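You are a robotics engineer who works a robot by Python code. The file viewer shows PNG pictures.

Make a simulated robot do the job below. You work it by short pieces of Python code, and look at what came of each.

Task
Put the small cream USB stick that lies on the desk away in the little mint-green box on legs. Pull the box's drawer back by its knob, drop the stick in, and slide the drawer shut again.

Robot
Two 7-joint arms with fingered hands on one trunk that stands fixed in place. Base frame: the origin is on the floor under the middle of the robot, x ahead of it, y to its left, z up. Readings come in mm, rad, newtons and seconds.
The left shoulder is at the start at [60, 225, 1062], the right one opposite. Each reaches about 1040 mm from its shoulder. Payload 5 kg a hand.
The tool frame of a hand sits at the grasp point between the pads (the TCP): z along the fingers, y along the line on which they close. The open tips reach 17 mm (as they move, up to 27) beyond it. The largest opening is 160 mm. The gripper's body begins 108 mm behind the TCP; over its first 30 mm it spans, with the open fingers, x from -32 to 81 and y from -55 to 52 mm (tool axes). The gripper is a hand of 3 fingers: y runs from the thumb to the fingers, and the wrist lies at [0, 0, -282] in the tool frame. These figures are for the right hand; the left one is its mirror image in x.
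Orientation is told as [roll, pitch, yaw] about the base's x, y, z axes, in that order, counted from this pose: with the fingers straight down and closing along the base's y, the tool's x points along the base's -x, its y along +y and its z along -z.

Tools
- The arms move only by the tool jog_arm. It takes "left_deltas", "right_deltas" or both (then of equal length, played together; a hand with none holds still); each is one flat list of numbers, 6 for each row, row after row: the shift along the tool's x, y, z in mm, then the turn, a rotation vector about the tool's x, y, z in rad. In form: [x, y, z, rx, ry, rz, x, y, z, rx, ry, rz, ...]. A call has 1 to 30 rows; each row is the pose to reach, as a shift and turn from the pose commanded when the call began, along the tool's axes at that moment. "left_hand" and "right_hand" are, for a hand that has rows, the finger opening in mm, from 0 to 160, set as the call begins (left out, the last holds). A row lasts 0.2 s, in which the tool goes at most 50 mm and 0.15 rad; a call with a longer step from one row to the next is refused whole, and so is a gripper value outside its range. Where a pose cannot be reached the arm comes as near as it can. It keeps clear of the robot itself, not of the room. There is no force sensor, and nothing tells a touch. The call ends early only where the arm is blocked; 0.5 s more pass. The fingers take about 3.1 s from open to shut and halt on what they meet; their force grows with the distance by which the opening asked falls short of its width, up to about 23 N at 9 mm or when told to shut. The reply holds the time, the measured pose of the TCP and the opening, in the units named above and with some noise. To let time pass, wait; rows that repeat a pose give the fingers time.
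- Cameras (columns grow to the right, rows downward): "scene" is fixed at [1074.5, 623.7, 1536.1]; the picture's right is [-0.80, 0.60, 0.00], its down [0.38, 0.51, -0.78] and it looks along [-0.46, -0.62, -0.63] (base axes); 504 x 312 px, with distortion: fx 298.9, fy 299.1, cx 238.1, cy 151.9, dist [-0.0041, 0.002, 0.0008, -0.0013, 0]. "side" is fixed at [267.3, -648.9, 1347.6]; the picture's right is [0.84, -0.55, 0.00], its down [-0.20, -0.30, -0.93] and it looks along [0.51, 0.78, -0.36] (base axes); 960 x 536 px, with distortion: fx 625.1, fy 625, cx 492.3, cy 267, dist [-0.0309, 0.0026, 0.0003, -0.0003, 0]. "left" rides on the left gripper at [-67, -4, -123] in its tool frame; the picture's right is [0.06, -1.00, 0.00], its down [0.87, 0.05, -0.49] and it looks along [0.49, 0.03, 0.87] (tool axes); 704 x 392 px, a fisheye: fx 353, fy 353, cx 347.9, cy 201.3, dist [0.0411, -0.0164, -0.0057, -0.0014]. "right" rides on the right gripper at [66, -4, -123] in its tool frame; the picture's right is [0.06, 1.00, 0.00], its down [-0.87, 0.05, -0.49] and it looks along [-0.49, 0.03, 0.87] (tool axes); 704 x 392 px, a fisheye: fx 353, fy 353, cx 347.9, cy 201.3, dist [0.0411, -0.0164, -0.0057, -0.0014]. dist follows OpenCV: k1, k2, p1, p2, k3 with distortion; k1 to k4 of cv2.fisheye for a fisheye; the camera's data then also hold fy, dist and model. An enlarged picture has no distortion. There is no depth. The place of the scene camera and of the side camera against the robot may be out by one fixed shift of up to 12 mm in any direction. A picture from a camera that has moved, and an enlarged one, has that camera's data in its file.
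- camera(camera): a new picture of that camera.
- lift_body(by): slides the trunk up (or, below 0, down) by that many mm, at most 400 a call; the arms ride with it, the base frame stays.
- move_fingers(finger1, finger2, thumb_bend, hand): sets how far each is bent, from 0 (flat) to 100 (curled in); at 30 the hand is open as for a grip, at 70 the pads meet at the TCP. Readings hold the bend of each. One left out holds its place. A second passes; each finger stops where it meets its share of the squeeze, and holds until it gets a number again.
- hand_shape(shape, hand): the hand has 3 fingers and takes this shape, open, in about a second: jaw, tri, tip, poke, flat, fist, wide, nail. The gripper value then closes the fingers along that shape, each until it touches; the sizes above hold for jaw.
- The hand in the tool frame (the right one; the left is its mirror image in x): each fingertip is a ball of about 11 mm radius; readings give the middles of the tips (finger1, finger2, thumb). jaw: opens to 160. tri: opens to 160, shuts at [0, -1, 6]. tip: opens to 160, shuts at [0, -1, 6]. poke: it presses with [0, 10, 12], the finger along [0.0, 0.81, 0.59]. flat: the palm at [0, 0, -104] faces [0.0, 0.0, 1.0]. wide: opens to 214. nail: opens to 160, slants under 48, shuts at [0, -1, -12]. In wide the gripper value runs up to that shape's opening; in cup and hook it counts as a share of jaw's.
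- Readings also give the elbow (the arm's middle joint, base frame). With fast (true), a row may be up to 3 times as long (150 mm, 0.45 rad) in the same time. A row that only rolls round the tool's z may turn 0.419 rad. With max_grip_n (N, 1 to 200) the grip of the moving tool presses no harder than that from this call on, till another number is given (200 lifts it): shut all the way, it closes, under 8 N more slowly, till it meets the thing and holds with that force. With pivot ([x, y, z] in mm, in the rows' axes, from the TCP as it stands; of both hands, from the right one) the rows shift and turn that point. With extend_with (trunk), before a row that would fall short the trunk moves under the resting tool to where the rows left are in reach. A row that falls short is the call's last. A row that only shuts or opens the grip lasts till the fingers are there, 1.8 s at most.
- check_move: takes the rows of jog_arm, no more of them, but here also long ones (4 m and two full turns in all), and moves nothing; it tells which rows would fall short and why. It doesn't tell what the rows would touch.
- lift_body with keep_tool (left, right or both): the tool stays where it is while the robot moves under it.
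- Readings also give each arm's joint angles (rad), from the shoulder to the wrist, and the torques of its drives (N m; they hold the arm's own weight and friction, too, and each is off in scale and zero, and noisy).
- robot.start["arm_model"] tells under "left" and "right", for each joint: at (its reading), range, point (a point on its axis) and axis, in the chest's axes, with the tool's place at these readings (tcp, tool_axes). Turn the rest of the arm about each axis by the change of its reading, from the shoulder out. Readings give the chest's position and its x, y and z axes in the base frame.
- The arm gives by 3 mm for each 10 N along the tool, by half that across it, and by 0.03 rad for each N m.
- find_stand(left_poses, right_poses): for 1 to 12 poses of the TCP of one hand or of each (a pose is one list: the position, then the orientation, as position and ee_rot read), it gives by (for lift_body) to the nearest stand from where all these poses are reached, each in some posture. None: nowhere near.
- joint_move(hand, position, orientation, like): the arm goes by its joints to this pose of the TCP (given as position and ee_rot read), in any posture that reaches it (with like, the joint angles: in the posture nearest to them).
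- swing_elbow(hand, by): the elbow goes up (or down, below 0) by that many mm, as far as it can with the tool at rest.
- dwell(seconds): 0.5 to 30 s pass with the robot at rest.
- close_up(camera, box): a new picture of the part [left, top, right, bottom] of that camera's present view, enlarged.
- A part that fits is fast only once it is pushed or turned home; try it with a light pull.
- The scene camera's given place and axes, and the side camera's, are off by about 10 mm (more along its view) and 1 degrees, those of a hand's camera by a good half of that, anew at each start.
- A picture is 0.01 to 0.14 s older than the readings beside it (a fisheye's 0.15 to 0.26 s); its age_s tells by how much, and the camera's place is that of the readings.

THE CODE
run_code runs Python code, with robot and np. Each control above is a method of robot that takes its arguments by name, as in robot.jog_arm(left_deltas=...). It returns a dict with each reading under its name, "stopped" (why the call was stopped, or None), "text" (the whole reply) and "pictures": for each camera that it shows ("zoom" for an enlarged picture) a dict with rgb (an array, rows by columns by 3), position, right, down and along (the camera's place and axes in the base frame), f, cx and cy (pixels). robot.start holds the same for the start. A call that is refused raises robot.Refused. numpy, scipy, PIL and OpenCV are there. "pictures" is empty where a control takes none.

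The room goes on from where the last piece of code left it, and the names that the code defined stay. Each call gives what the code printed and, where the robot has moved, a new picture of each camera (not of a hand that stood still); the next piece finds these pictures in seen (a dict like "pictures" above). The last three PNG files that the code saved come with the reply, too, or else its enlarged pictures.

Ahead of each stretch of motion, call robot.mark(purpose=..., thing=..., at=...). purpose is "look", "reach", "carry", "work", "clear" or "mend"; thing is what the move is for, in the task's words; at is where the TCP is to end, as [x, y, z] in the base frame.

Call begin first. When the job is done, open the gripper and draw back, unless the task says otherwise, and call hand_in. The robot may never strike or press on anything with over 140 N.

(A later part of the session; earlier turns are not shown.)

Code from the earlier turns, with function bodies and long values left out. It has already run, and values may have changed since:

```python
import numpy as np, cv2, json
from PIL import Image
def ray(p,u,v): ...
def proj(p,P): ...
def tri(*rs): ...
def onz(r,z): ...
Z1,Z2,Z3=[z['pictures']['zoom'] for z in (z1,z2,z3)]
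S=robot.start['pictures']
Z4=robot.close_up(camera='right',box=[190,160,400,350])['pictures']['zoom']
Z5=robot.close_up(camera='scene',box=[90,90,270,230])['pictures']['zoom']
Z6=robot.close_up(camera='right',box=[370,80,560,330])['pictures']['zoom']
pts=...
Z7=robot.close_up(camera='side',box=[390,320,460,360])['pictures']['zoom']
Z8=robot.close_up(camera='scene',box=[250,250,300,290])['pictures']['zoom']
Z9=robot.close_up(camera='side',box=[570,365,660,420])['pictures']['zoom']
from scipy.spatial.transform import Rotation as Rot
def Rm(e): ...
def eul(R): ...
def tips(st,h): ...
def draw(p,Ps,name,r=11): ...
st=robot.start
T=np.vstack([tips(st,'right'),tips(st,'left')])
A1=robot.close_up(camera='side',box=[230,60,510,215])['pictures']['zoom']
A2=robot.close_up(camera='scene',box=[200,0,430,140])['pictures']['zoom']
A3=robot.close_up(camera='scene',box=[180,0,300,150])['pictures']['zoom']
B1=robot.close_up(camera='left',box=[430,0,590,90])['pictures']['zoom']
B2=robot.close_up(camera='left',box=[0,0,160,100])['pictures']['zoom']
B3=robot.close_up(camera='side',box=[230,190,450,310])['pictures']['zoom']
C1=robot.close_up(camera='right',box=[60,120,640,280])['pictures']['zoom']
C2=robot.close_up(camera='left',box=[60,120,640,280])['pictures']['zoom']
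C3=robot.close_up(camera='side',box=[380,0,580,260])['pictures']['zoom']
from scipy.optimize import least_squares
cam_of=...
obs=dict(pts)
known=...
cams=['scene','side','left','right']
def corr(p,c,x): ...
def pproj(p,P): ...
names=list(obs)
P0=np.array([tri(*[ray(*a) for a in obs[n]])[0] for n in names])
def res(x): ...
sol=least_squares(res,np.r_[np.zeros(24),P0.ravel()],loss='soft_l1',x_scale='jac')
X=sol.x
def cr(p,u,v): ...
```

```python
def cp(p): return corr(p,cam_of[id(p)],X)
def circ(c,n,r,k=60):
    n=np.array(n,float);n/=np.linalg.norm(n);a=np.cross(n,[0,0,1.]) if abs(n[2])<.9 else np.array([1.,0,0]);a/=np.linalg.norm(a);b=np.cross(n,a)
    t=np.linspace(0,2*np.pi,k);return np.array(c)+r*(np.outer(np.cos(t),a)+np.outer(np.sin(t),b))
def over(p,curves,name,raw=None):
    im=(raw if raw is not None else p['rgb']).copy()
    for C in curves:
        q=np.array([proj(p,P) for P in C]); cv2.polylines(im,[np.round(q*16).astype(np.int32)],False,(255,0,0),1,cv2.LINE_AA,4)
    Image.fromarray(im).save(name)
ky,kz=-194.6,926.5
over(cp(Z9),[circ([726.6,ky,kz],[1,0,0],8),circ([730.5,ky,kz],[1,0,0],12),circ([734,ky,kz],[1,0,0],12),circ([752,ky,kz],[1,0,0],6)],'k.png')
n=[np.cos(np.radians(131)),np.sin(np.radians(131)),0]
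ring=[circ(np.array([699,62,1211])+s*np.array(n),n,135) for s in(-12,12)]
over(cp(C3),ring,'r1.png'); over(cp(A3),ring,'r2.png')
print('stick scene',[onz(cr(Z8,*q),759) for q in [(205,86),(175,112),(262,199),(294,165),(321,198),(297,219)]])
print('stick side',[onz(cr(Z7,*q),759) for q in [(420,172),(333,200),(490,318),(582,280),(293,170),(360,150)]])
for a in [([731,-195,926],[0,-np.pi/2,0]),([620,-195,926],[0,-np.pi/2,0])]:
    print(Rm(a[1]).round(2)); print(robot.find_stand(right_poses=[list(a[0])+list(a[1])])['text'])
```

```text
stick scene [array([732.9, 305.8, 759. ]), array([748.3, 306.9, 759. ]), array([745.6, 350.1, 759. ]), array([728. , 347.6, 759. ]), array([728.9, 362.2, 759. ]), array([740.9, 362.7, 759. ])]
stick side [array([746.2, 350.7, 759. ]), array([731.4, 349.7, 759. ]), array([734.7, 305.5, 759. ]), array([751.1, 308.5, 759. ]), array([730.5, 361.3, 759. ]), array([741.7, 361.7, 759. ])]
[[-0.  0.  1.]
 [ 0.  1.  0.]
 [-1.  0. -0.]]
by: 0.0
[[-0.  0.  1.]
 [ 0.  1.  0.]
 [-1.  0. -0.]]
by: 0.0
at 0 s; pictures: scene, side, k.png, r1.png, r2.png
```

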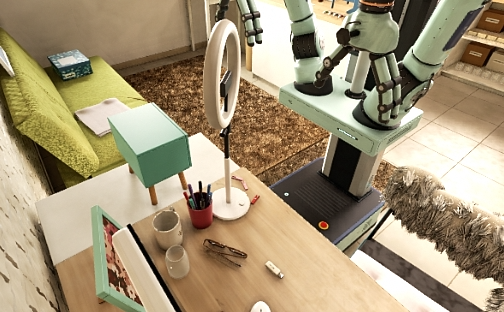

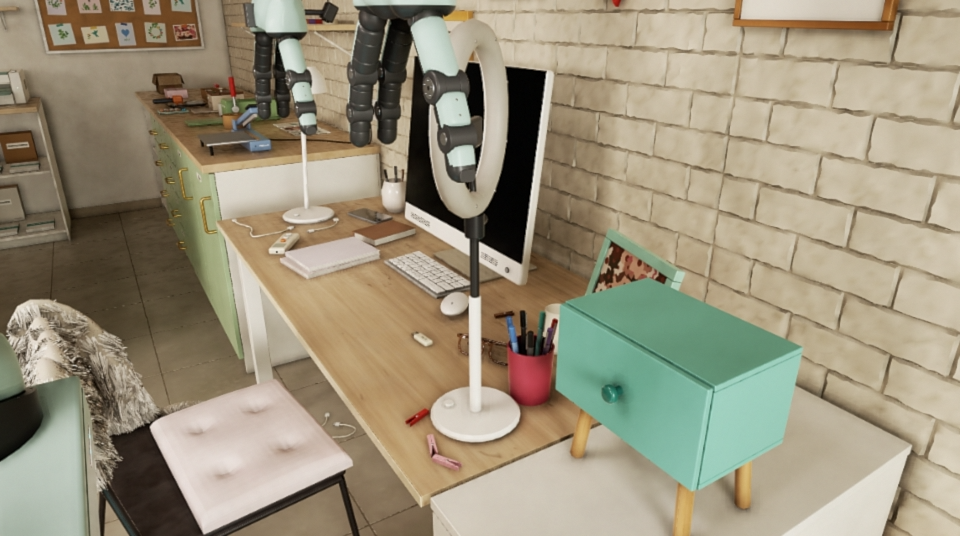

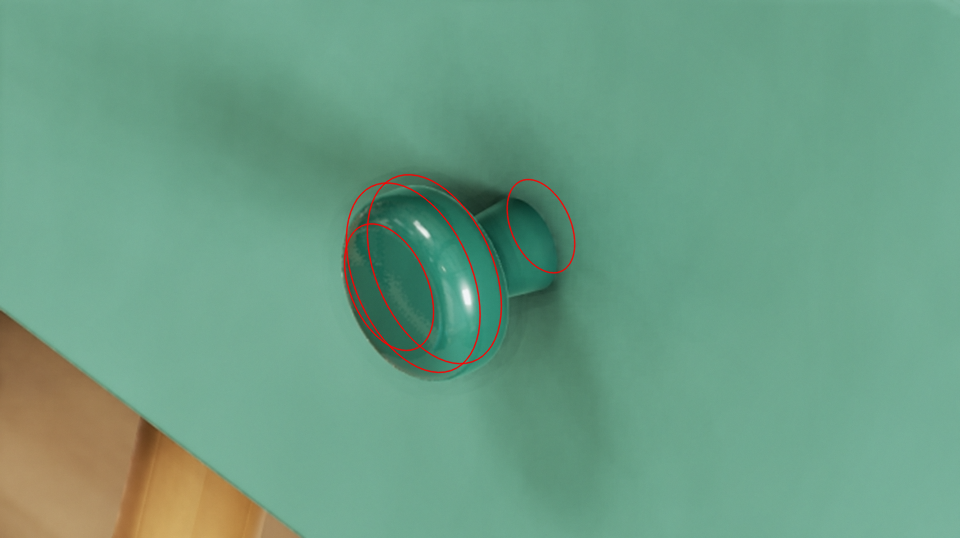

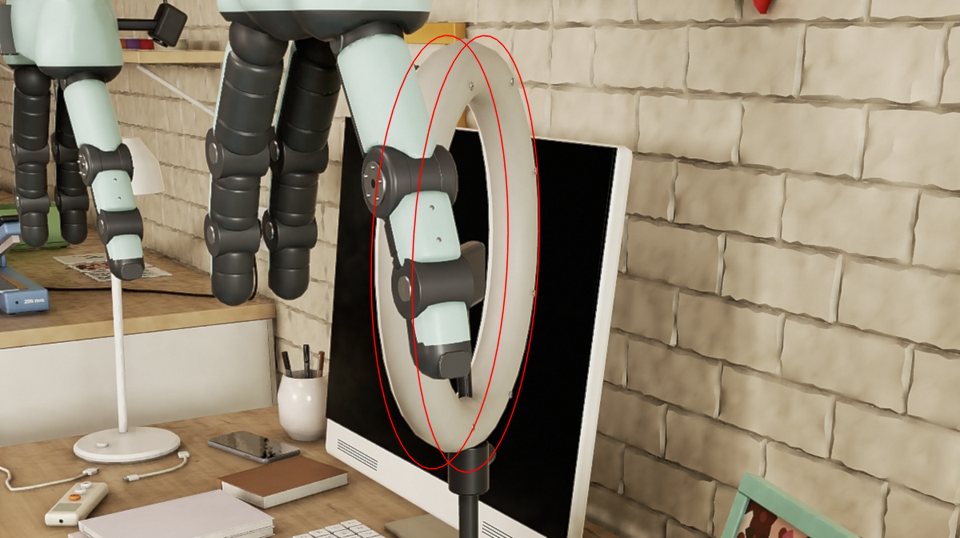

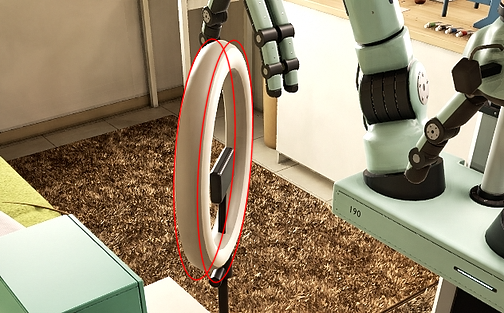

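```python
AM=robot.start['arm_model']
def fk(h,q,chest=np.array([0,0,1072.9])):
    m=AM[h];R=np.eye(3);t=np.zeros(3);P=[];Ax=[]
    for i in range(7):
        p=R@np.array(m['point'][i])+t;a=R@np.array(m['axis'][i]);a/=np.linalg.norm(a);P.append(p+chest);Ax.append(a)
        Ri=Rot.from_rotvec(a*(q[i]-m['at'][i])).as_matrix();R=Ri@R;t=Ri@(t-p)+p
    return R@np.array(m['tcp'])+t+chest,R@np.array(m['tool_axes']).T,np.array(P),np.array(Ax)
for h in('left','right'):
    print(fk(h,AM[h]['at'])[0], st[h+'_position'])
CH=np.array([0,0,1082.9])
def ik(h,q,p,R,chest=CH):
    q=np.array(q,float);rg=np.array(AM[h]['range'])
    for _ in range(60):
        t,Rt,P,Ax=fk(h,q,chest);e=np.r_[(p-t)/300,Rot.from_matrix(R@Rt.T).as_rotvec()]
        if np.linalg.norm(e)<1e-4:break
        J=np.vstack([np.cross(Ax,t-P).T/300,Ax.T]);q=np.clip(q+J.T@np.linalg.solve(J@J.T+1e-3*np.eye(6),e),rg[:,0],rg[:,1])
    return q,np.linalg.norm(e)
from scipy.interpolate import CubicSpline,PchipInterpolator
from scipy.spatial.transform import Slerp
def path(ps,Rs,vmax=40,wmax=0.12,ease=True):
    ps=np.array(ps,float);rot=Rot.from_matrix(np.array(Rs))
    seg=[max(np.linalg.norm(ps[i+1]-ps[i])/vmax,(rot[i+1]*rot[i].inv()).magnitude()/wmax,1e-3) for i in range(len(ps)-1)]
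    s=np.r_[0,np.cumsum(seg)];f=PchipInterpolator(s,ps) if len(ps)>2 else (lambda u:ps[0]+np.outer(u/s[-1],ps[1]-ps[0]));sl=Slerp(s,rot)
    u=np.linspace(0,s[-1],600);pp=f(u);rr=sl(u)
    d=np.maximum(np.linalg.norm(np.diff(pp,axis=0),axis=1)/vmax,(rr[1:]*rr[:-1].inv()).magnitude()/wmax);L=np.r_[0,np.cumsum(d)]
    n=int(np.ceil(L[-1]+(1.6 if ease else 0)));w=np.ones(n)
    if ease and n>=4: w[0]=.55;w[-1]=.3;w[-2]=.65
    tt=np.cumsum(w)/w.sum()*L[-1];uu=np.clip(np.interp(tt,L,u),0,s[-1])
    return list(zip(f(uu),sl(uu).as_matrix()))
def rows(p0,R_0,poses):
    out=[]
    for p,R in poses: out+=list(R_0.T@(p-p0))+list(Rot.from_matrix(R_0.T@R).as_rotvec())
    return [round(float(v),4) for v in out]
RING=np.vstack([circ([699,62,1211],n,118,90),np.linspace([699,62,760],[699,62,1090],30)])
def seg(a,b,k=15): return np.linspace(a,b,k)
def body(h,q,gap=160,chest=CH):
    t,R,P,_=fk(h,q,chest);sx=1 if h=='right' else -1
    L=lambda v:t+R@(np.array(v,float)*[sx,1,1])
    g=gap/2+11
    parts=[(seg(P[1],P[3]),60),(seg(P[3],P[5]),52),(seg(P[5],L([0,0,-130])),58),(seg(L([0,0,-130]),L([66,-4,-123])),25),
      (seg(L([15,40,-110]),L([15,max(g,45),-40])),16),(seg(L([-15,40,-110]),L([-15,max(g,45),-40])),16),(seg(L([0,-40,-110]),L([0,-max(g,45),-40])),18),
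      (seg(L([15,g,6]),L([-15,g,6]),3),12),(seg(L([0,-g,6]),L([0,-g,6]),1),12)]
    return np.vstack([a for a,r in parts]),np.concatenate([[r]*len(a) for a,r in parts]),P
def clr(B,r,Q,rq): return (np.linalg.norm(B[:,None]-Q[None],axis=2)-r[:,None]-rq).min()
def sim(h,q,poses,gap=160,other=None,every=2):
    for i,(p,R) in enumerate(poses):
        q,e=ik(h,q,p,R);B,r,P=body(h,q,gap)
        if i%every==0 or i==len(poses)-1: print(i,p.round(),'err',round(e,3),'q',q.round(2),'elb',P[3].round(),'wr',P[5].round(),'ring',round(clr(B,r,RING,20)),'other',round(clr(B,r,other[0],other[1][None])) if other else '')
    return q
pR=np.array(st['right_position']);RR=Rm(st['right_ee_rot']);pL=np.array(st['left_position']);RL=Rm(st['left_ee_rot'])
RK=Rm([0,-np.pi/2,0])
PR=path([pR,[560,-195,1040],[670,-195,925]],[RR,Rm([0,-0.95,0]),RK])
qR=sim('right',AM['right']['at'],PR)
more=[(np.array([x,-195,925.]),RK) for x in(700,733,690,650,615)]
qR2=sim('right',qR,more,gap=20,every=1)
print(robot.check_move(right_deltas=rows(pR,RR,PR+more))['text'])
```

```text
[ 522.3  301.5 1199. ] [523.0, 301.7, 1209.0]
[ 514.  -136.7 1227.3] [513.5, -136.2, 1237.4]
0 [ 514. -142. 1223.] err 0.0 q [-0.38  0.25  0.13  1.44 -0.98  1.91 -1.67] elb [ 184. -305. 1448.] wr [ 496. -143. 1504.] ring 57 other 
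2 [ 519. -164. 1173.] err 0.0 q [-0.33  0.08  0.14  1.8  -0.88  1.39 -1.39] elb [ 125. -335. 1455.] wr [ 437. -164. 1442.] ring 66 other 
4 [ 530. -181. 1124.] err 0.0 q [-0.3  -0.02  0.11  2.11 -0.96  0.92 -1.05] elb [  88. -351. 1454.] wr [ 388. -181. 1367.] ring 82 other 
6 [ 546. -192. 1077.] err 0.0 q [-0.24 -0.03  0.1   2.37 -1.52  0.57 -0.35] elb [  86. -354. 1454.] wr [ 351. -192. 1281.] ring 100 other 
8 [ 564. -195. 1031.] err 0.004 q [-0.2   0.11  0.05  2.57 -2.64  0.75  0.62] elb [ 142. -343. 1449.] wr [ 328. -195. 1185.] ring 119 other 
10 [ 597. -195.  987.] err 0.587 q [-0.49  0.47 -0.37  2.57 -2.86  1.4   1.  ] elb [ 255. -259. 1424.] wr [ 349. -182. 1090.] ring 195 other 
12 [ 645. -195.  945.] err 0.796 q [-1.19  2.06 -1.43  2.57 -2.86  1.59  2.82] elb [227. 134. 997.] wr [ 337. -203.  981.] ring 99 other 
14 [ 670. -195.  925.] err 0.418 q [-1.14  2.06 -1.35  2.39 -2.86  1.47  2.65] elb [240. 127. 992.] wr [ 383. -193.  935.] ring 128 other 
0 [ 700. -195.  925.] err 0.431 q [-1.09  2.06 -1.41  2.31 -2.86  1.41  2.67] elb [255. 119. 991.] wr [ 413. -195.  936.] ring 170 other 
1 [ 733. -195.  925.] err 0.437 q [-1.04  2.06 -1.47  2.21 -2.86  1.35  2.69] elb [272. 108. 989.] wr [ 447. -197.  938.] ring 174 other 
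2 [ 690. -195.  925.] err 0.428 q [-1.11  2.06 -1.39  2.33 -2.86  1.43  2.66] elb [250. 122. 991.] wr [ 403. -194.  936.] ring 169 other 
3 [ 650. -195.  925.] err 0.404 q [-1.17  2.06 -1.31  2.44 -2.86  1.51  2.64] elb [230. 132. 992.] wr [ 364. -192.  934.] ring 173 other 
4 [ 615. -195.  925.] err 0.371 q [-1.22  2.06 -1.23  2.53 -2.86  1.57  2.62] elb [213. 140. 992.] wr [ 329. -191.  932.] ring 182 other 
right hand would fall short: row 10, 11, 12, 13, 14, 15, 16, 17, 18, 19, 20 (row 10: joint 4 at its end (1 is at the shoulder); short by 24.0 mm and 0.105 rad; another posture of the arm reaches the last pose; with extend_with the robot looks for a place from which the rows are in reach)
right fingertips at the last pose, as now bent (base frame): [[622.0, -105.0, 909.0], [622.0, -105.0, 939.0], [620.0, -287.0, 924.0]]
at 0 s; pictures: scene, side
```

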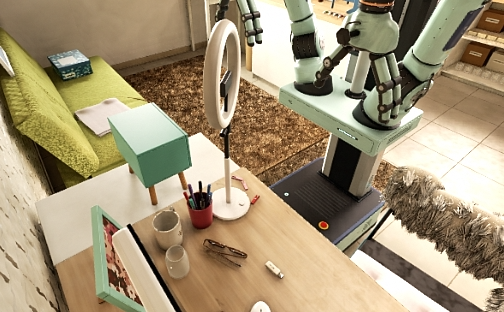

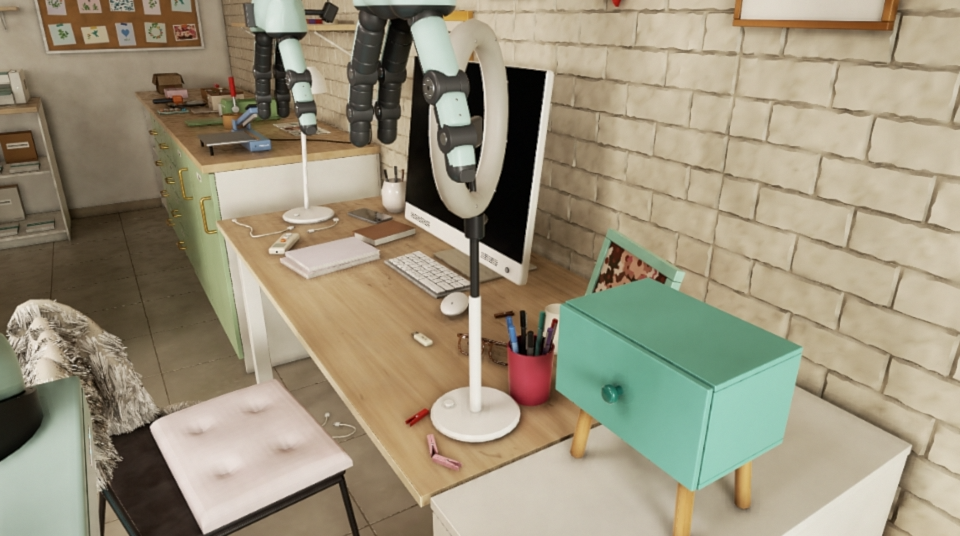

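```python
rng=np.random.default_rng(0)
q0=np.array(AM['right']['at']);rg=np.array(AM['right']['range'])
for roll in (0,90,180,-90):
    R=RK@Rot.from_euler('z',roll,degrees=True).as_matrix()
    sols=[]
    for k in range(70):
        qs=q0.copy() ; qs[:4]+=rng.normal(0,.6,4); qs[4:]=rng.uniform(-2.6,2.6,3)
        q,e=ik('right',np.clip(qs,rg[:,0],rg[:,1]),np.array([670,-195,925.]),R)
        if e<1e-3:
            ok=True;mg=9
            for xs in((700,735),(640,610)):
                qq=q
                for x in xs:
                    qq,e=ik('right',qq,np.array([x,-195,925.]),R);ok&=e<1e-3;mg=min(mg,np.minimum(qq-rg[:,0],rg[:,1]-qq).min())
            if ok: sols.append((np.linalg.norm(q-q0),q,mg))
    sols.sort(key=lambda a:a[0]);print('roll',roll,len(sols))
    for d,q,mg in sols[:7]: print(round(d,2),q.round(2),fk('right',q,CH)[2][3].round(),round(mg,2))
```

```text
roll 0 34
4.08 [ 0.72  1.14  0.69  2.36  2.19  1.95 -0.08] [ 361. -489. 1124.] 0.04
4.31 [ 1.11  1.66  1.13  2.36  2.23  1.58 -0.57] [ 268. -529.  907.] 0.04
4.64 [ 0.64  1.09  0.6   2.36  0.37 -1.99 -1.83] [ 371. -470. 1149.] 0.04
4.66 [ 0.52  1.03  0.47  2.36  0.45 -2.04 -1.67] [ 383. -439. 1183.] 0.04
4.67 [ 0.46  1.01  0.41  2.36  0.48 -2.06 -1.6 ] [ 388. -425. 1196.] 0.04
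4.69 [ 0.39  0.98  0.34  2.36  0.52 -2.09 -1.52] [ 393. -406. 1211.] 0.04
4.69 [ 0.39  0.98  0.33  2.36  0.52 -2.09 -1.52] [ 393. -406. 1211.] 0.04
roll 90 22
4.57 [ 1.26  2.06  1.33  2.36 -0.04 -1.32 -1.76] [ 203. -460.  777.] 0.0
4.71 [ 0.89  1.31  0.88  2.36  0.19 -1.83 -0.68] [ 331. -523. 1049.] 0.04
4.92 [ 0.57  1.05  0.53  2.36  0.41 -2.02 -0.17] [ 378. -454. 1169.] 0.04
4.93 [0.93 1.35 0.92 2.36 2.19 1.79 1.27] [ 322. -528. 1029.] 0.04
4.95 [ 0.52  1.03  0.48  2.36  0.44 -2.04 -0.11] [ 382. -441. 1181.] 0.04
5.01 [0.48 1.01 0.44 2.36 2.22 2.06 1.7 ] [ 386. -431. 1191.] 0.04
5.09 [ 0.27  0.95  0.21  2.36  0.58 -2.12  0.18] [ 399. -374. 1232.] 0.04
roll 180 36
3.82 [ 0.47  1.01  0.42  2.36  2.23  2.06 -3.  ] [ 387. -427. 1194.] 0.0
3.82 [ 0.47  1.01  0.42  2.36  2.23  2.06 -3.  ] [ 387. -427. 1194.] 0.0
3.82 [ 0.47  1.01  0.42  2.36  2.23  2.06 -3.  ] [ 387. -427. 1194.] 0.0
3.95 [-0.51  1.09 -0.61  2.36  2.6   2.1  -2.08] [ 395. -127. 1274.] 0.04
3.96 [-0.53  1.11 -0.63  2.36  2.61  2.09 -2.05] [ 394. -119. 1272.] 0.04
4.28 [-0.79  1.34 -0.91  2.36  2.82  1.95 -1.6 ] [ 362.   -4. 1224.] 0.01
4.33 [-0.82  1.38 -0.94  2.36  2.85  1.93 -1.54] [ 356.   10. 1213.] 0.0
roll -90 34
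3.64 [ 0.5   1.02  0.46  2.36  2.22  2.05 -1.46] [ 384. -436. 1186.] 0.04
3.66 [ 0.59  1.06  0.55  2.36  2.2   2.01 -1.53] [ 376. -458. 1163.] 0.04
3.72 [ 0.72  1.15  0.69  2.36  2.19  1.95 -1.65] [ 361. -489. 1123.] 0.04
3.76 [-0.11  0.95 -0.19  2.36  2.39  2.15 -0.95] [ 408. -265. 1273.] 0.04
3.78 [-0.13  0.95 -0.21  2.36  2.4   2.15 -0.93] [ 408. -258. 1274.] 0.04
4.02 [-0.41  1.04 -0.5   2.36  2.54  2.12 -0.63] [ 401. -164. 1279.] 0.04
4.39 [ 1.21  1.89  1.25  2.36  2.29  1.43 -2.34] [ 229. -497.  827.] 0.04
at 0 s; pictures: none, as the robot has not moved
```

```python
def boxd(B,lo,hi): return np.linalg.norm(np.maximum(np.maximum(np.array(lo)-B,B-np.array(hi)),0),axis=1)
def envc(B,r): return round(clr(B,r,RING,20)), round((boxd(B,[752,-317,858],[917,-70,991])-r).min()), round((boxd(B,[541,-450,0],[1100,1200,752])-r).min())
for qg in ([0.64,1.09,0.6,2.36,0.37,-1.99,-1.83],[0.72,1.14,0.69,2.36,2.19,1.95,-0.08],[0.59,1.06,0.55,2.36,2.2,2.01,-1.53]):
    print(qg)
    for s in np.linspace(0,1,11):
        q=q0+s*(np.array(qg)-q0);t,R,P,_=fk('right',q,CH);B,r,_=body('right',q,160)
        print('  ',t.round(),R[:,2].round(2),'wr',P[5].round(),envc(B,r))
print('monitor',tri(ray(corr(S['side'],'side',X),552,72),ray(corr(S['scene'],'scene',X),120,228)))
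```

```text
[0.64, 1.09, 0.6, 2.36, 0.37, -1.99, -1.83]
   [ 514. -137. 1237.] [-0.  0. -1.] wr [ 514. -137. 1519.] (55, 317, 468)
   [ 582. -123. 1159.] [ 0.1   0.03 -0.99] wr [ 553. -132. 1439.] (5, 208, 388)
   [ 635.  -95. 1084.] [ 0.2   0.14 -0.97] wr [ 579. -135. 1357.] (-12, 103, 309)
   [ 675.  -62. 1018.] [ 0.3   0.29 -0.91] wr [ 590. -143. 1275.] (3, 21, 239)
   [702. -33. 969.] [ 0.41  0.43 -0.81] wr [ 588. -154. 1197.] (3, -12, 186)
   [723. -19. 937.] [ 0.53  0.52 -0.67] wr [ 573. -165. 1125.] (-17, -18, 152)
   [736. -24. 918.] [ 0.67  0.54 -0.51] wr [ 548. -176. 1063.] (-25, -18, 133)
   [740. -51. 910.] [ 0.8   0.48 -0.36] wr [ 514. -185. 1011.] (-2, -14, 116)
   [732. -95. 908.] [ 0.91  0.34 -0.22] wr [ 475. -191.  970.] (37, -12, 94)
   [ 709. -147.  912.] [ 0.98  0.17 -0.1 ] wr [ 433. -195.  942.] (85, 11, 82)
   [ 671. -197.  925.] [ 1. -0.  0.] wr [ 390. -196.  925.] (138, 62, 82)
[0.72, 1.14, 0.69, 2.36, 2.19, 1.95, -0.08]
   [ 514. -137. 1237.] [-0.  0. -1.] wr [ 514. -137. 1519.] (55, 317, 468)
   [ 464.  -70. 1177.] [-0.32  0.22 -0.92] wr [ 555. -132. 1437.] (64, 322, 403)
   [ 417.  -13. 1158.] [-0.58  0.43 -0.69] wr [ 581. -135. 1352.] (48, 306, 405)
   [ 394.   32. 1172.] [-0.71  0.62 -0.34] wr [ 593. -143. 1268.] (31, 261, 409)
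   [ 404.   57. 1204.] [-0.66  0.75  0.06] wr [ 590. -154. 1188.] (30, 197, 378)
   [ 451.   58. 1234.] [-0.44  0.8   0.42] wr [ 574. -166. 1116.] (30, 159, 306)
   [ 522.   32. 1241.] [-0.09  0.74  0.66] wr [ 548. -177. 1054.] (11, 156, 244)
   [ 600.  -16. 1212.] [0.31 0.6  0.74] wr [ 513. -185. 1004.] (-18, 157, 195)
   [ 662.  -80. 1143.] [0.67 0.4  0.63] wr [ 474. -191.  966.] (-14, 105, 166)
   [ 689. -145. 1044.] [0.91 0.18 0.37] wr [ 432. -194.  940.] (80, 48, 157)
   [ 672. -198.  928.] [ 1.   -0.01  0.01] wr [ 390. -196.  927.] (138, 61, 84)
[0.59, 1.06, 0.55, 2.36, 2.2, 2.01, -1.53]
   [ 514. -137. 1237.] [-0.  0. -1.] wr [ 514. -137. 1519.] (55, 317, 468)
   [ 462.  -71. 1181.] [-0.32  0.22 -0.92] wr [ 552. -132. 1441.] (73, 327, 400)
   [ 415.  -13. 1164.] [-0.58  0.43 -0.69] wr [ 577. -135. 1360.] (53, 314, 389)
   [ 390.   32. 1180.] [-0.7   0.62 -0.35] wr [ 588. -142. 1279.] (35, 273, 414)
   [ 401.   59. 1212.] [-0.66  0.75  0.04] wr [ 587. -153. 1202.] (30, 210, 392)
   [ 447.   63. 1241.] [-0.45  0.81  0.39] wr [ 572. -164. 1131.] (29, 170, 321)
   [ 518.   41. 1247.] [-0.11  0.77  0.63] wr [ 548. -175. 1069.] (-20, 161, 259)
   [ 596.   -4. 1217.] [0.29 0.64 0.71] wr [ 515. -184. 1016.] (-3, 168, 208)
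   [ 660.  -66. 1148.] [0.65 0.44 0.61] wr [ 476. -190.  975.] (12, 70, 174)
   [ 689. -134. 1046.] [0.91 0.21 0.36] wr [ 433. -194.  945.] (96, 8, 161)
   [ 672. -195.  928.] [1.   0.   0.01] wr [ 390. -196.  926.] (191, 64, 69)
monitor (array([1058.7,  361.4, 1244. ]), [1.3, 1.3])
at 0 s; pictures: none, as the robot has not moved
```

```python
from scipy.optimize import minimize
def plan_joint(qg0,pg,Rg,w_rot=1.0):
    qg,_=ik('right',qg0,pg,Rg)
    s=np.linspace(0,1,17)
    def Q(a,s=s): 
        a=a.reshape(2,7);return q0+np.outer(s,qg-q0)+np.outer(4*s*(1-s),a[0])+np.outer(8*s*(1-s)*(s-.5),a[1])
    def r(a):
        qs=Q(a);F=[fk('right',q,CH) for q in qs];t=np.array([f[0] for f in F]);ro=Rot.from_matrix([f[1] for f in F])
        out=[np.diff(t,axis=0).ravel()/100,w_rot*(ro[1:]*ro[:-1].inv()).as_rotvec().ravel()*2.5,np.diff(qs,axis=0).ravel()*.8]
        for k,q in enumerate(qs[1:-1]):
            B,rr,_=body('right',q,150-6*k)
            c1=clr(B,rr,RING[::3],20);c2=(boxd(B,[725,-317,858],[917,-70,991])-rr).min()
            out.append([max(0,62-c1)/20,max(0,45-c2)/20,max(0,q[3]-2.45)*10])
        return np.concatenate(out)
    a=least_squares(r,np.zeros(14),max_nfev=25).x
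    return lambda s:Q(a,np.array(s))
def resample(qf,h,vmax=40,wmax=0.12,jmax=0.2):
    u=np.linspace(0,1,300);qs=qf(u);F=[fk(h,q,CH) for q in qs];t=np.array([f[0] for f in F]);ro=Rot.from_matrix([f[1] for f in F])
    d=np.maximum(np.maximum(np.linalg.norm(np.diff(t,axis=0),axis=1)/vmax,(ro[1:]*ro[:-1].inv()).magnitude()/wmax),np.abs(np.diff(qs,axis=0)).max(1)/jmax);L=np.r_[0,np.cumsum(d)]
    k=int(np.ceil(L[-1]+1.5));w=np.ones(k);w[0]=.55;w[-1]=.3;w[-2]=.65
    uu=np.interp(np.cumsum(w)/w.sum()*L[-1],L,u);qq=qf(uu)
    return [fk(h,q,CH)[:2] for q in qq],qq
cands={}
for nm,qg in dict(a=[0.64,1.09,0.6,2.36,0.37,-1.99,-1.83],b=[0.27,0.95,0.21,2.36,0.58,-2.12,-1.39],c=[0.9,1.3,0.88,2.36,0.19,-1.83,-2.2]).items():
    qf=plan_joint(qg,np.array([675,-195,925.]),RK)
    P_,qq=resample(qf,'right');cands[nm]=(P_,qq)
    print(nm,len(P_))
    for (p,R),q in list(zip(P_,qq))[::3]:
        B,r,Pj=body('right',q,100);print('  ',p.round(),R[:,2].round(2),q.round(2),Pj[3].round(),envc(B,r))
    print(robot.check_move(right_deltas=rows(pR,RR,(P_+more)[:30]))['text'])
```

```text
a 22
   [ 517. -146. 1233.] [ 0.05  0.02 -1.  ] [-0.36  0.26  0.13  1.39 -0.99  1.96 -1.75] [ 189. -304. 1446.] (74, 313, 462)
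   [ 548. -173. 1184.] [ 0.28  0.13 -0.95] [-0.2   0.11  0.15  1.69 -0.72  1.37 -1.66] [ 139. -340. 1451.] (78, 254, 408)
   [ 585. -179. 1120.] [ 0.47  0.23 -0.85] [-0.05  0.07  0.16  1.96 -0.5   0.78 -1.61] [ 126. -353. 1449.] (84, 179, 341)
   [ 615. -185. 1061.] [ 0.64  0.29 -0.71] [ 0.09  0.11  0.17  2.18 -0.29  0.18 -1.59] [ 144. -361. 1442.] (107, 119, 281)
   [ 634. -198. 1011.] [ 0.79  0.28 -0.54] [ 0.23  0.23  0.2   2.35 -0.1  -0.41 -1.6 ] [ 188. -377. 1423.] (140, 88, 234)
   [ 644. -209.  972.] [ 0.91  0.22 -0.36] [ 0.37  0.44  0.28  2.45  0.08 -1.   -1.65] [ 256. -405. 1376.] (172, 78, 181)
   [ 657. -202.  942.] [ 0.98  0.14 -0.15] [ 0.52  0.77  0.43  2.45  0.26 -1.6  -1.74] [ 333. -446. 1271.] (175, 69, 119)
   [ 675. -195.  925.] [ 1. -0. -0.] [ 0.63  1.09  0.6   2.35  0.37 -1.98 -1.83] [ 372. -468. 1151.] (165, 59, 82)
every row is in reach
right fingertips at the last pose, as now bent (base frame): [[622.0, -105.0, 909.0], [622.0, -105.0, 939.0], [620.0, -287.0, 924.0]]
b 23
   [ 517. -147. 1234.] [ 0.05  0.03 -1.  ] [-0.38  0.26  0.1   1.38 -0.98  1.97 -1.75] [ 188. -302. 1447.] (74, 314, 463)
   [ 549. -174. 1188.] [ 0.27  0.15 -0.95] [-0.31  0.11  0.01  1.67 -0.68  1.38 -1.67] [ 139. -336. 1452.] (78, 256, 410)
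   [ 587. -177. 1123.] [ 0.46  0.24 -0.86] [-0.24  0.08 -0.04  1.93 -0.45  0.8  -1.63] [ 129. -347. 1450.] (81, 180, 342)
   [ 617. -178. 1061.] [ 0.62  0.28 -0.73] [-0.15  0.13 -0.06  2.15 -0.25  0.22 -1.59] [ 148. -350. 1445.] (99, 119, 279)
   [ 635. -186. 1010.] [ 0.77  0.26 -0.58] [-0.06  0.24 -0.05  2.33 -0.06 -0.36 -1.56] [ 192. -351. 1432.] (128, 89, 231)
   [ 646. -198.  974.] [ 0.89  0.19 -0.41] [ 0.04  0.41 -0.01  2.44  0.13 -0.94 -1.52] [ 255. -354. 1401.] (159, 80, 190)
   [ 656. -203.  950.] [ 0.97  0.11 -0.22] [ 0.15  0.64  0.07  2.46  0.33 -1.52 -1.47] [ 329. -363. 1339.] (176, 72, 137)
   [ 672. -196.  928.] [ 1.    0.01 -0.02] [ 0.25  0.92  0.19  2.37  0.55 -2.04 -1.4 ] [ 393. -371. 1247.] (166, 61, 88)
every row is in reach
right fingertips at the last pose, as now bent (base frame): [[622.0, -105.0, 909.0], [622.0, -105.0, 939.0], [620.0, -287.0, 924.0]]
c 22
   [ 517. -146. 1232.] [ 0.05  0.02 -1.  ] [-0.35  0.26  0.15  1.39 -0.99  1.97 -1.74] [ 190. -305. 1445.] (74, 312, 461)
   [ 547. -172. 1183.] [ 0.28  0.12 -0.95] [-0.12  0.11  0.25  1.7  -0.76  1.38 -1.64] [ 141. -342. 1450.] (78, 255, 408)
   [ 582. -178. 1123.] [ 0.47  0.22 -0.86] [ 0.08  0.07  0.31  1.95 -0.54  0.8  -1.6 ] [ 125. -355. 1448.] (84, 183, 345)
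   [ 613. -187. 1067.] [ 0.64  0.29 -0.71] [ 0.27  0.1   0.36  2.17 -0.33  0.22 -1.6 ] [ 139. -368. 1441.] (107, 123, 288)
   [ 632. -203. 1018.] [ 0.79  0.3  -0.54] [ 0.45  0.23  0.42  2.34 -0.14 -0.37 -1.65] [ 180. -395. 1418.] (142, 89, 241)
   [ 642. -214.  975.] [ 0.9   0.26 -0.35] [ 0.63  0.47  0.52  2.45  0.03 -0.95 -1.77] [ 243. -445. 1356.] (177, 78, 181)
   [ 656. -202.  942.] [ 0.98  0.16 -0.12] [ 0.79  0.91  0.7   2.44  0.16 -1.53 -2.01] [ 313. -510. 1204.] (175, 68, 114)
   [ 675. -195.  925.] [ 1.  0. -0.] [ 0.87  1.29  0.86  2.35  0.2  -1.82 -2.23] [ 335. -520. 1056.] (165, 59, 82)
every row is in reach
right fingertips at the last pose, as now bent (base frame): [[622.0, -105.0, 909.0], [622.0, -105.0, 939.0], [620.0, -287.0, 924.0]]
at 0 s; pictures: scene, side
```

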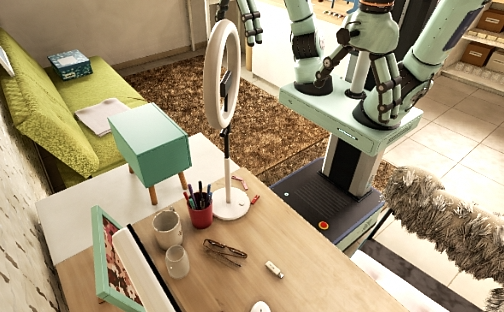

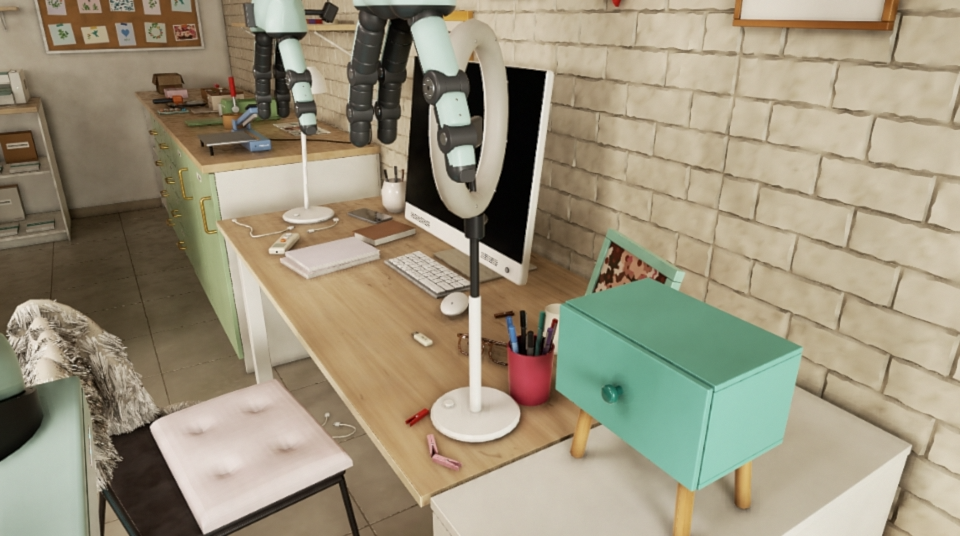

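```python
def show(r,h):
    print(r['stopped'],'t',r['time'],'chest',r['chest position'])
    for k in('position','ee_rot','finger_gap','bend','fingertips','joint angles','joint torques','elbow'): print(' ',k,r[h+'_'+k])
cmd={'right':(pR,RR),'left':(pL,RL)}
def go(h,poses,**kw):
    r=robot.jog_arm(**{h+'_deltas':rows(*cmd[h],poses)},**kw);cmd[h]=poses[-1];show(r,h);return r
robot.mark(purpose='reach',thing="the drawer's knob",at=[675,-195,925])
PA=cands['a'][0];PA[-1]=(np.array([675,-195,925.]),RK)
r=go('right',PA,right_hand=50)
print(r['text'][:300])
```

```text
None t 5.0 chest [0.4, 0.5, 1072.7]
  position [674.7, -195.7, 934.7]
  ee_rot [-1.021, -1.567, 1.022]
  finger_gap 50.4
  bend [58.0, 58.0, 57.0]
  fingertips [[14.8, 35.1, 6.3], [-15.1, 35.5, 6.1], [0.8, -36.6, 4.8]]
  joint angles [0.401, 0.96, 0.361, 2.363, 0.504, -2.042, -1.555]
  joint torques [-5.71, -18.73, 7.44, 1.24, -1.1, -1.61, 0.21]
  elbow [389.9, -408.1, 1208.4]
time: 5.0
left_position: [522.6, 302.4, 1219.3]
left_ee_rot: [0.0, 0.001, -0.001]
left_finger_gap: 159.9
left_shape: jaw
left_bend: [30.0, 30.0, 30.0]
left_fingertips: [[-14.7, 90.6, 6.7], [14.7, 91.6, 6.2], [0.3, -92.3, 5.4]]
left_joint angles: [-0.188, 0.192, -0.037, 1.374, -0.995, 1.993, 1.054]
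l
at 5 s; pictures: scene, right, left, side
```

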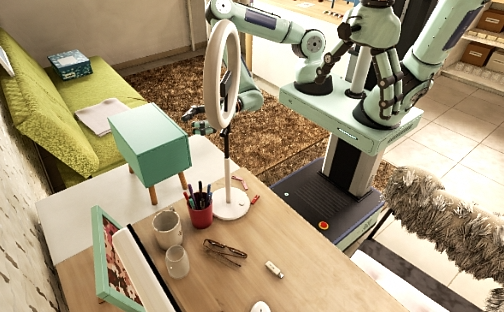

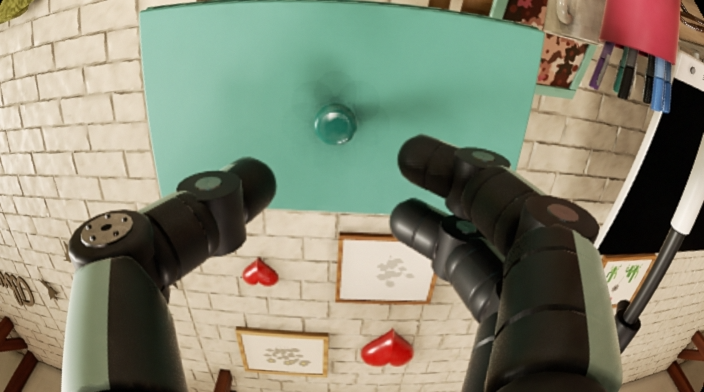

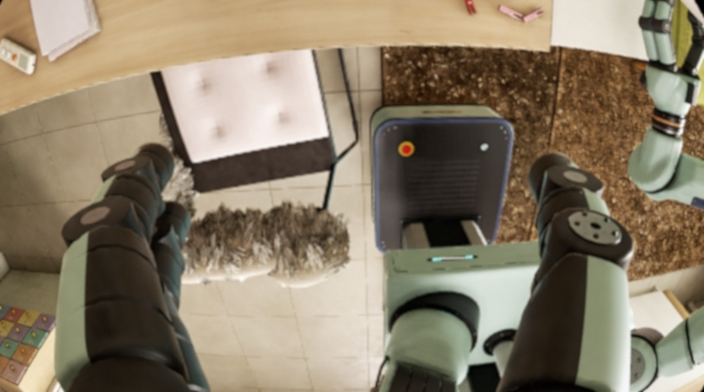

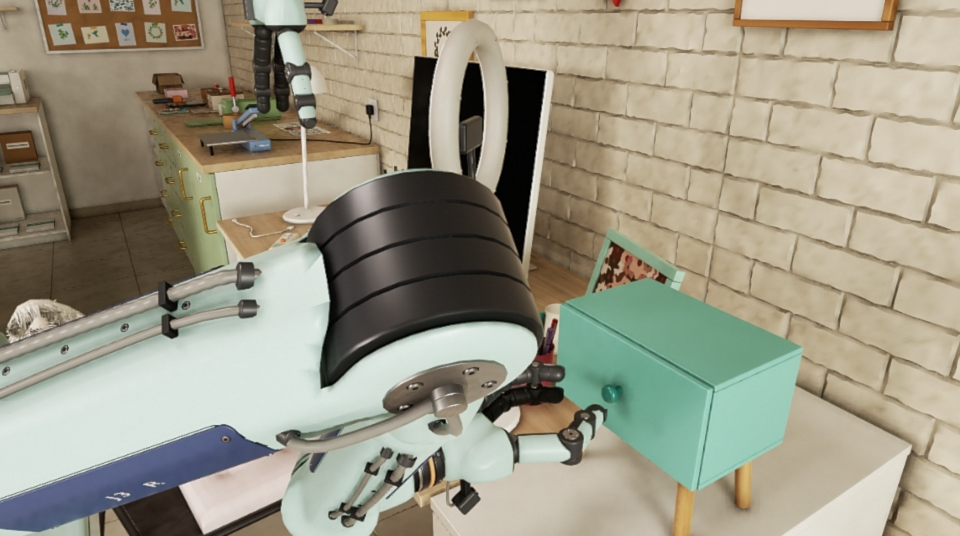

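```python
for h in('left','right'): print(h,fk(h,r[h+'_joint angles'],CH)[0].round(1),fk(h,r[h+'_joint angles'],CH)[2][3].round(1),r[h+'_position'],r[h+'_elbow'])
print(r['trunk travel left (down, up)'] if 'trunk travel left (down, up)' in r else r['text'])
Rstart={'right':RR,'left':RL}
def corr_hand(p,h,rd):
    i=cams.index(h);Rn=Rm(rd[h+'_ee_rot']);D=Rn@Rstart[h].T
    q=dict(p);Rr=Rot.from_rotvec(D@X[6*i:6*i+3]).as_matrix()
    for k in('right','down','along'): q[k]=Rr@np.array(p[k])
    q['position']=np.array(p['position'])+D@X[6*i+3:6*i+6];return q
D1=robot.close_up(camera='right',box=[200,60,480,260])['pictures']['zoom']
D2=robot.close_up(camera='side',box=[500,340,680,470])['pictures']['zoom']
D3=robot.close_up(camera='scene',box=[160,95,240,165])['pictures']['zoom']
ky,kz=-194.6,925.5
knob=lambda dx=0:[circ([727+dx,ky,kz],[1,0,0],8),circ([733+dx,ky,kz],[1,0,0],12),circ([752+dx,ky,kz],[1,0,0],6)]
def balls(p,Ts): return [circ(t,t-p['position'],11) for t in Ts]
Tn=tips(r,'right');print(Tn.round(1))
for p,nm in((corr_hand(D1,'right',r),'d1.png'),(corr(D2,'side',X),'d2.png'),(corr(D3,'scene',X),'d3.png')):
    over(p,knob()+balls(p,Tn),nm)
```

```text
left [ 521.8  301.3 1217.2] [ 173.   338.5 1442.3] [522.6, 302.4, 1219.3] [173.1, 339.4, 1431.4]
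right [ 674.2 -195.7  933.4] [ 387.4 -410.3 1217.8] [674.7, -195.7, 934.7] [389.9, -408.1, 1208.4]
[-450.0, 140.0]
[[ 680.9 -160.6  919.8]
 [ 680.8 -160.1  949.7]
 [ 679.5 -232.3  934. ]]
at 5 s; pictures: d1.png, d2.png, d3.png
```

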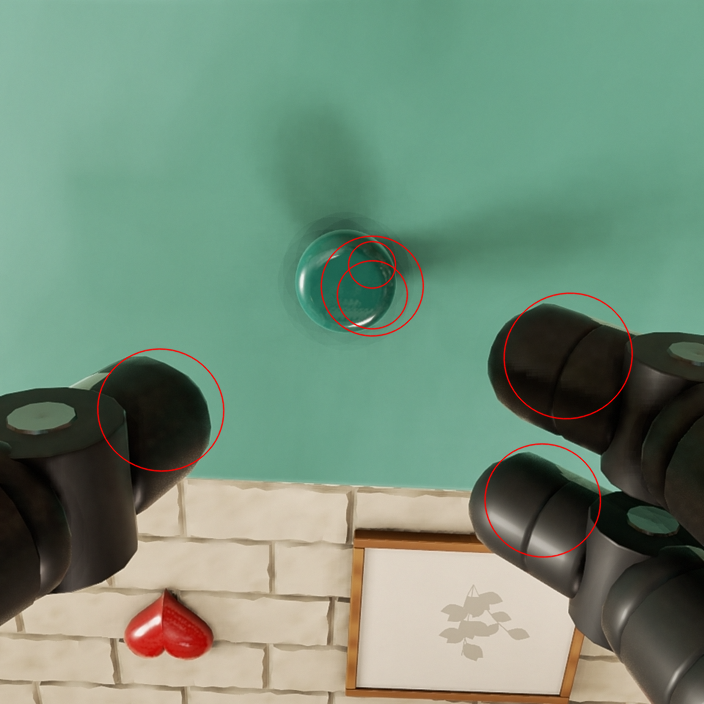

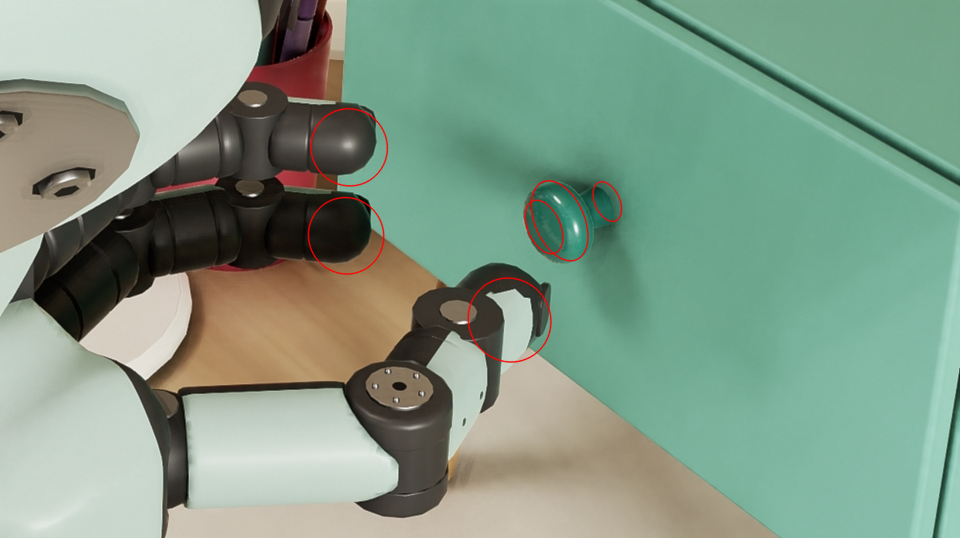

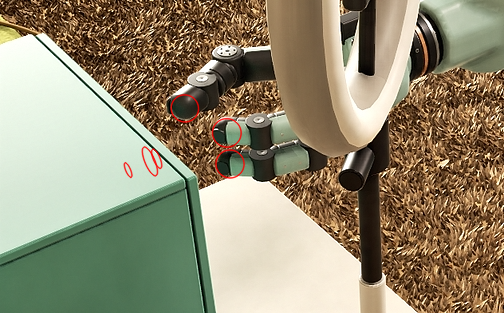

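```python
cmd['right']=(np.array([674.7,-195.6,934.8]),RK); cmd['left']=(np.array([522.8,302.0,1219.2]),RL)
robot.mark(purpose='reach',thing="the drawer's knob",at=[731,-200,923.5])
r=go('right',[(np.array(p),RK) for p in ([688,-198,928.],[706,-200,924.],[721,-200,923.5],[728,-200,923.5],[731,-200,923.5])])
D1=robot.close_up(camera='right',box=[200,80,480,280])['pictures']['zoom']
D2=robot.close_up(camera='side',box=[550,350,660,440])['pictures']['zoom']
```

```text
None t 6.3 chest [0.5, 0.6, 1072.7]
  position [732.7, -198.3, 923.1]
  ee_rot [-1.164, -1.569, 1.167]
  finger_gap 50.4
  bend [58.0, 58.0, 57.0]
  fingertips [[14.8, 35.1, 6.3], [-15.1, 35.5, 6.1], [0.8, -36.6, 4.8]]
  joint angles [0.335, 0.981, 0.295, 2.183, 0.426, -1.855, -1.574]
  joint torques [-7.0, -20.66, 7.54, -0.06, -0.77, -1.44, 0.13]
  elbow [395.7, -388.2, 1207.1]
at 6 s; pictures: scene, right, side, 035_zoom.png, 036_zoom.png
```

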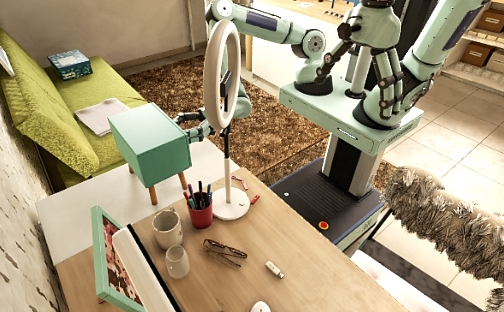

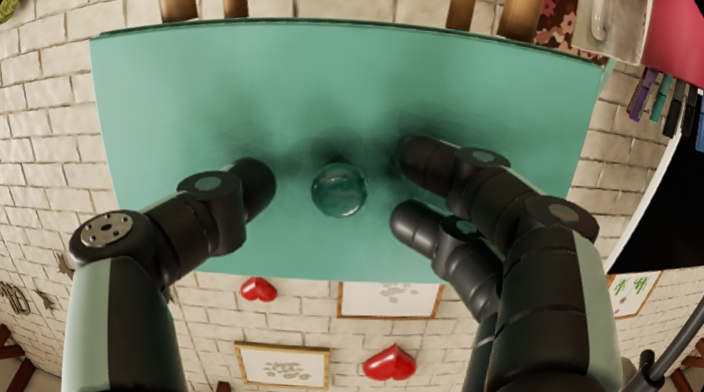

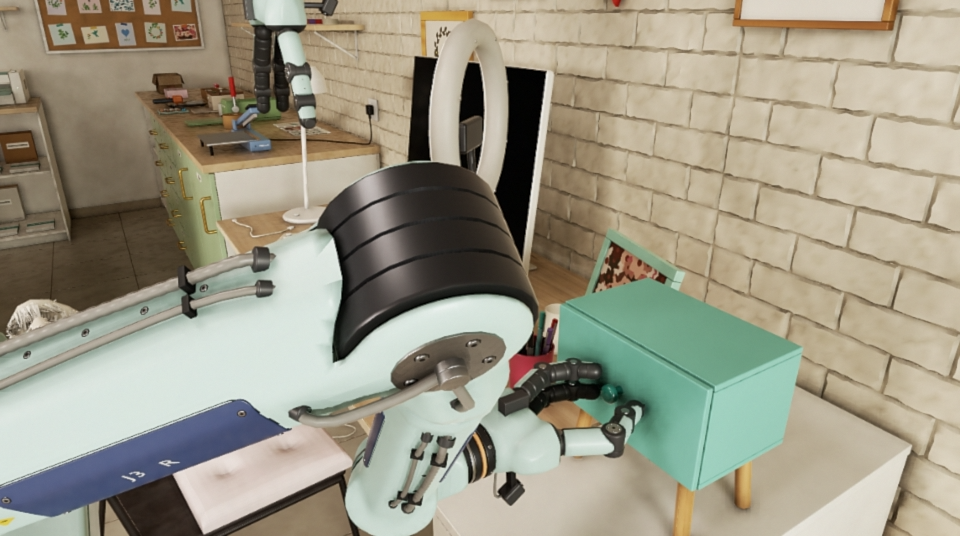

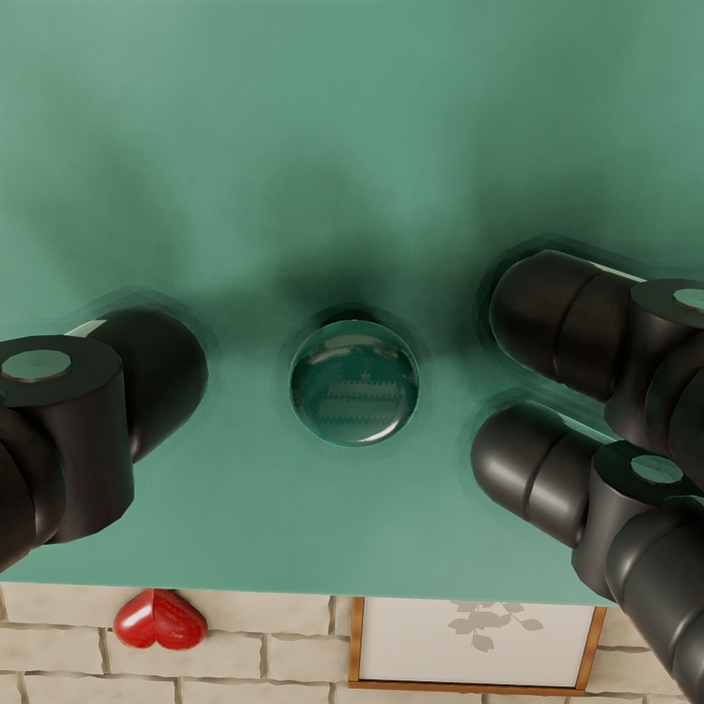

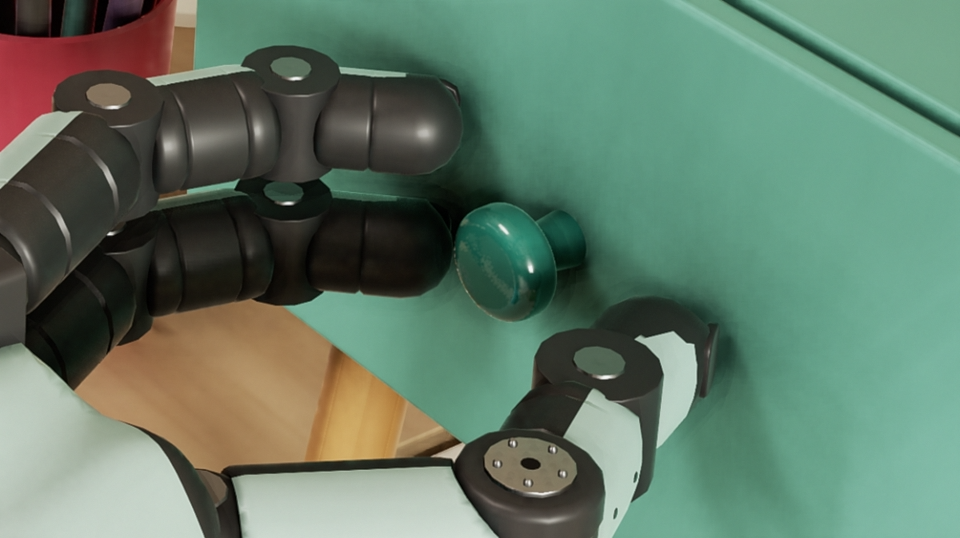

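```python
robot.mark(purpose='reach',thing="the drawer's knob",at=[731,-200,923.5])
r=go('right',[cmd['right']],right_hand=0,max_grip_n=16)
D1=robot.close_up(camera='right',box=[200,80,480,280])['pictures']['zoom']
D2=robot.close_up(camera='side',box=[550,350,660,440])['pictures']['zoom']
D4=robot.close_up(camera='side',box=[540,260,840,536])['pictures']['zoom']
```

```text
None t 8.6 chest [0.6, 0.7, 1072.7]
  position [733.1, -197.9, 923.2]
  ee_rot [-0.82, -1.567, 0.823]
  finger_gap 12.9
  bend [68.0, 68.0, 66.0]
  fingertips [[15.0, 14.0, 5.8], [-15.2, 14.5, 5.4], [0.2, -20.2, 3.7]]
  joint angles [0.333, 0.981, 0.295, 2.183, 0.426, -1.854, -1.576]
  joint torques [-6.25, -20.99, 7.04, 0.19, -0.75, -1.4, 0.15]
  elbow [398.0, -388.5, 1210.0]
at 9 s; pictures: scene, right, side, 039_zoom.png, 040_zoom.png, 041_zoom.png
```

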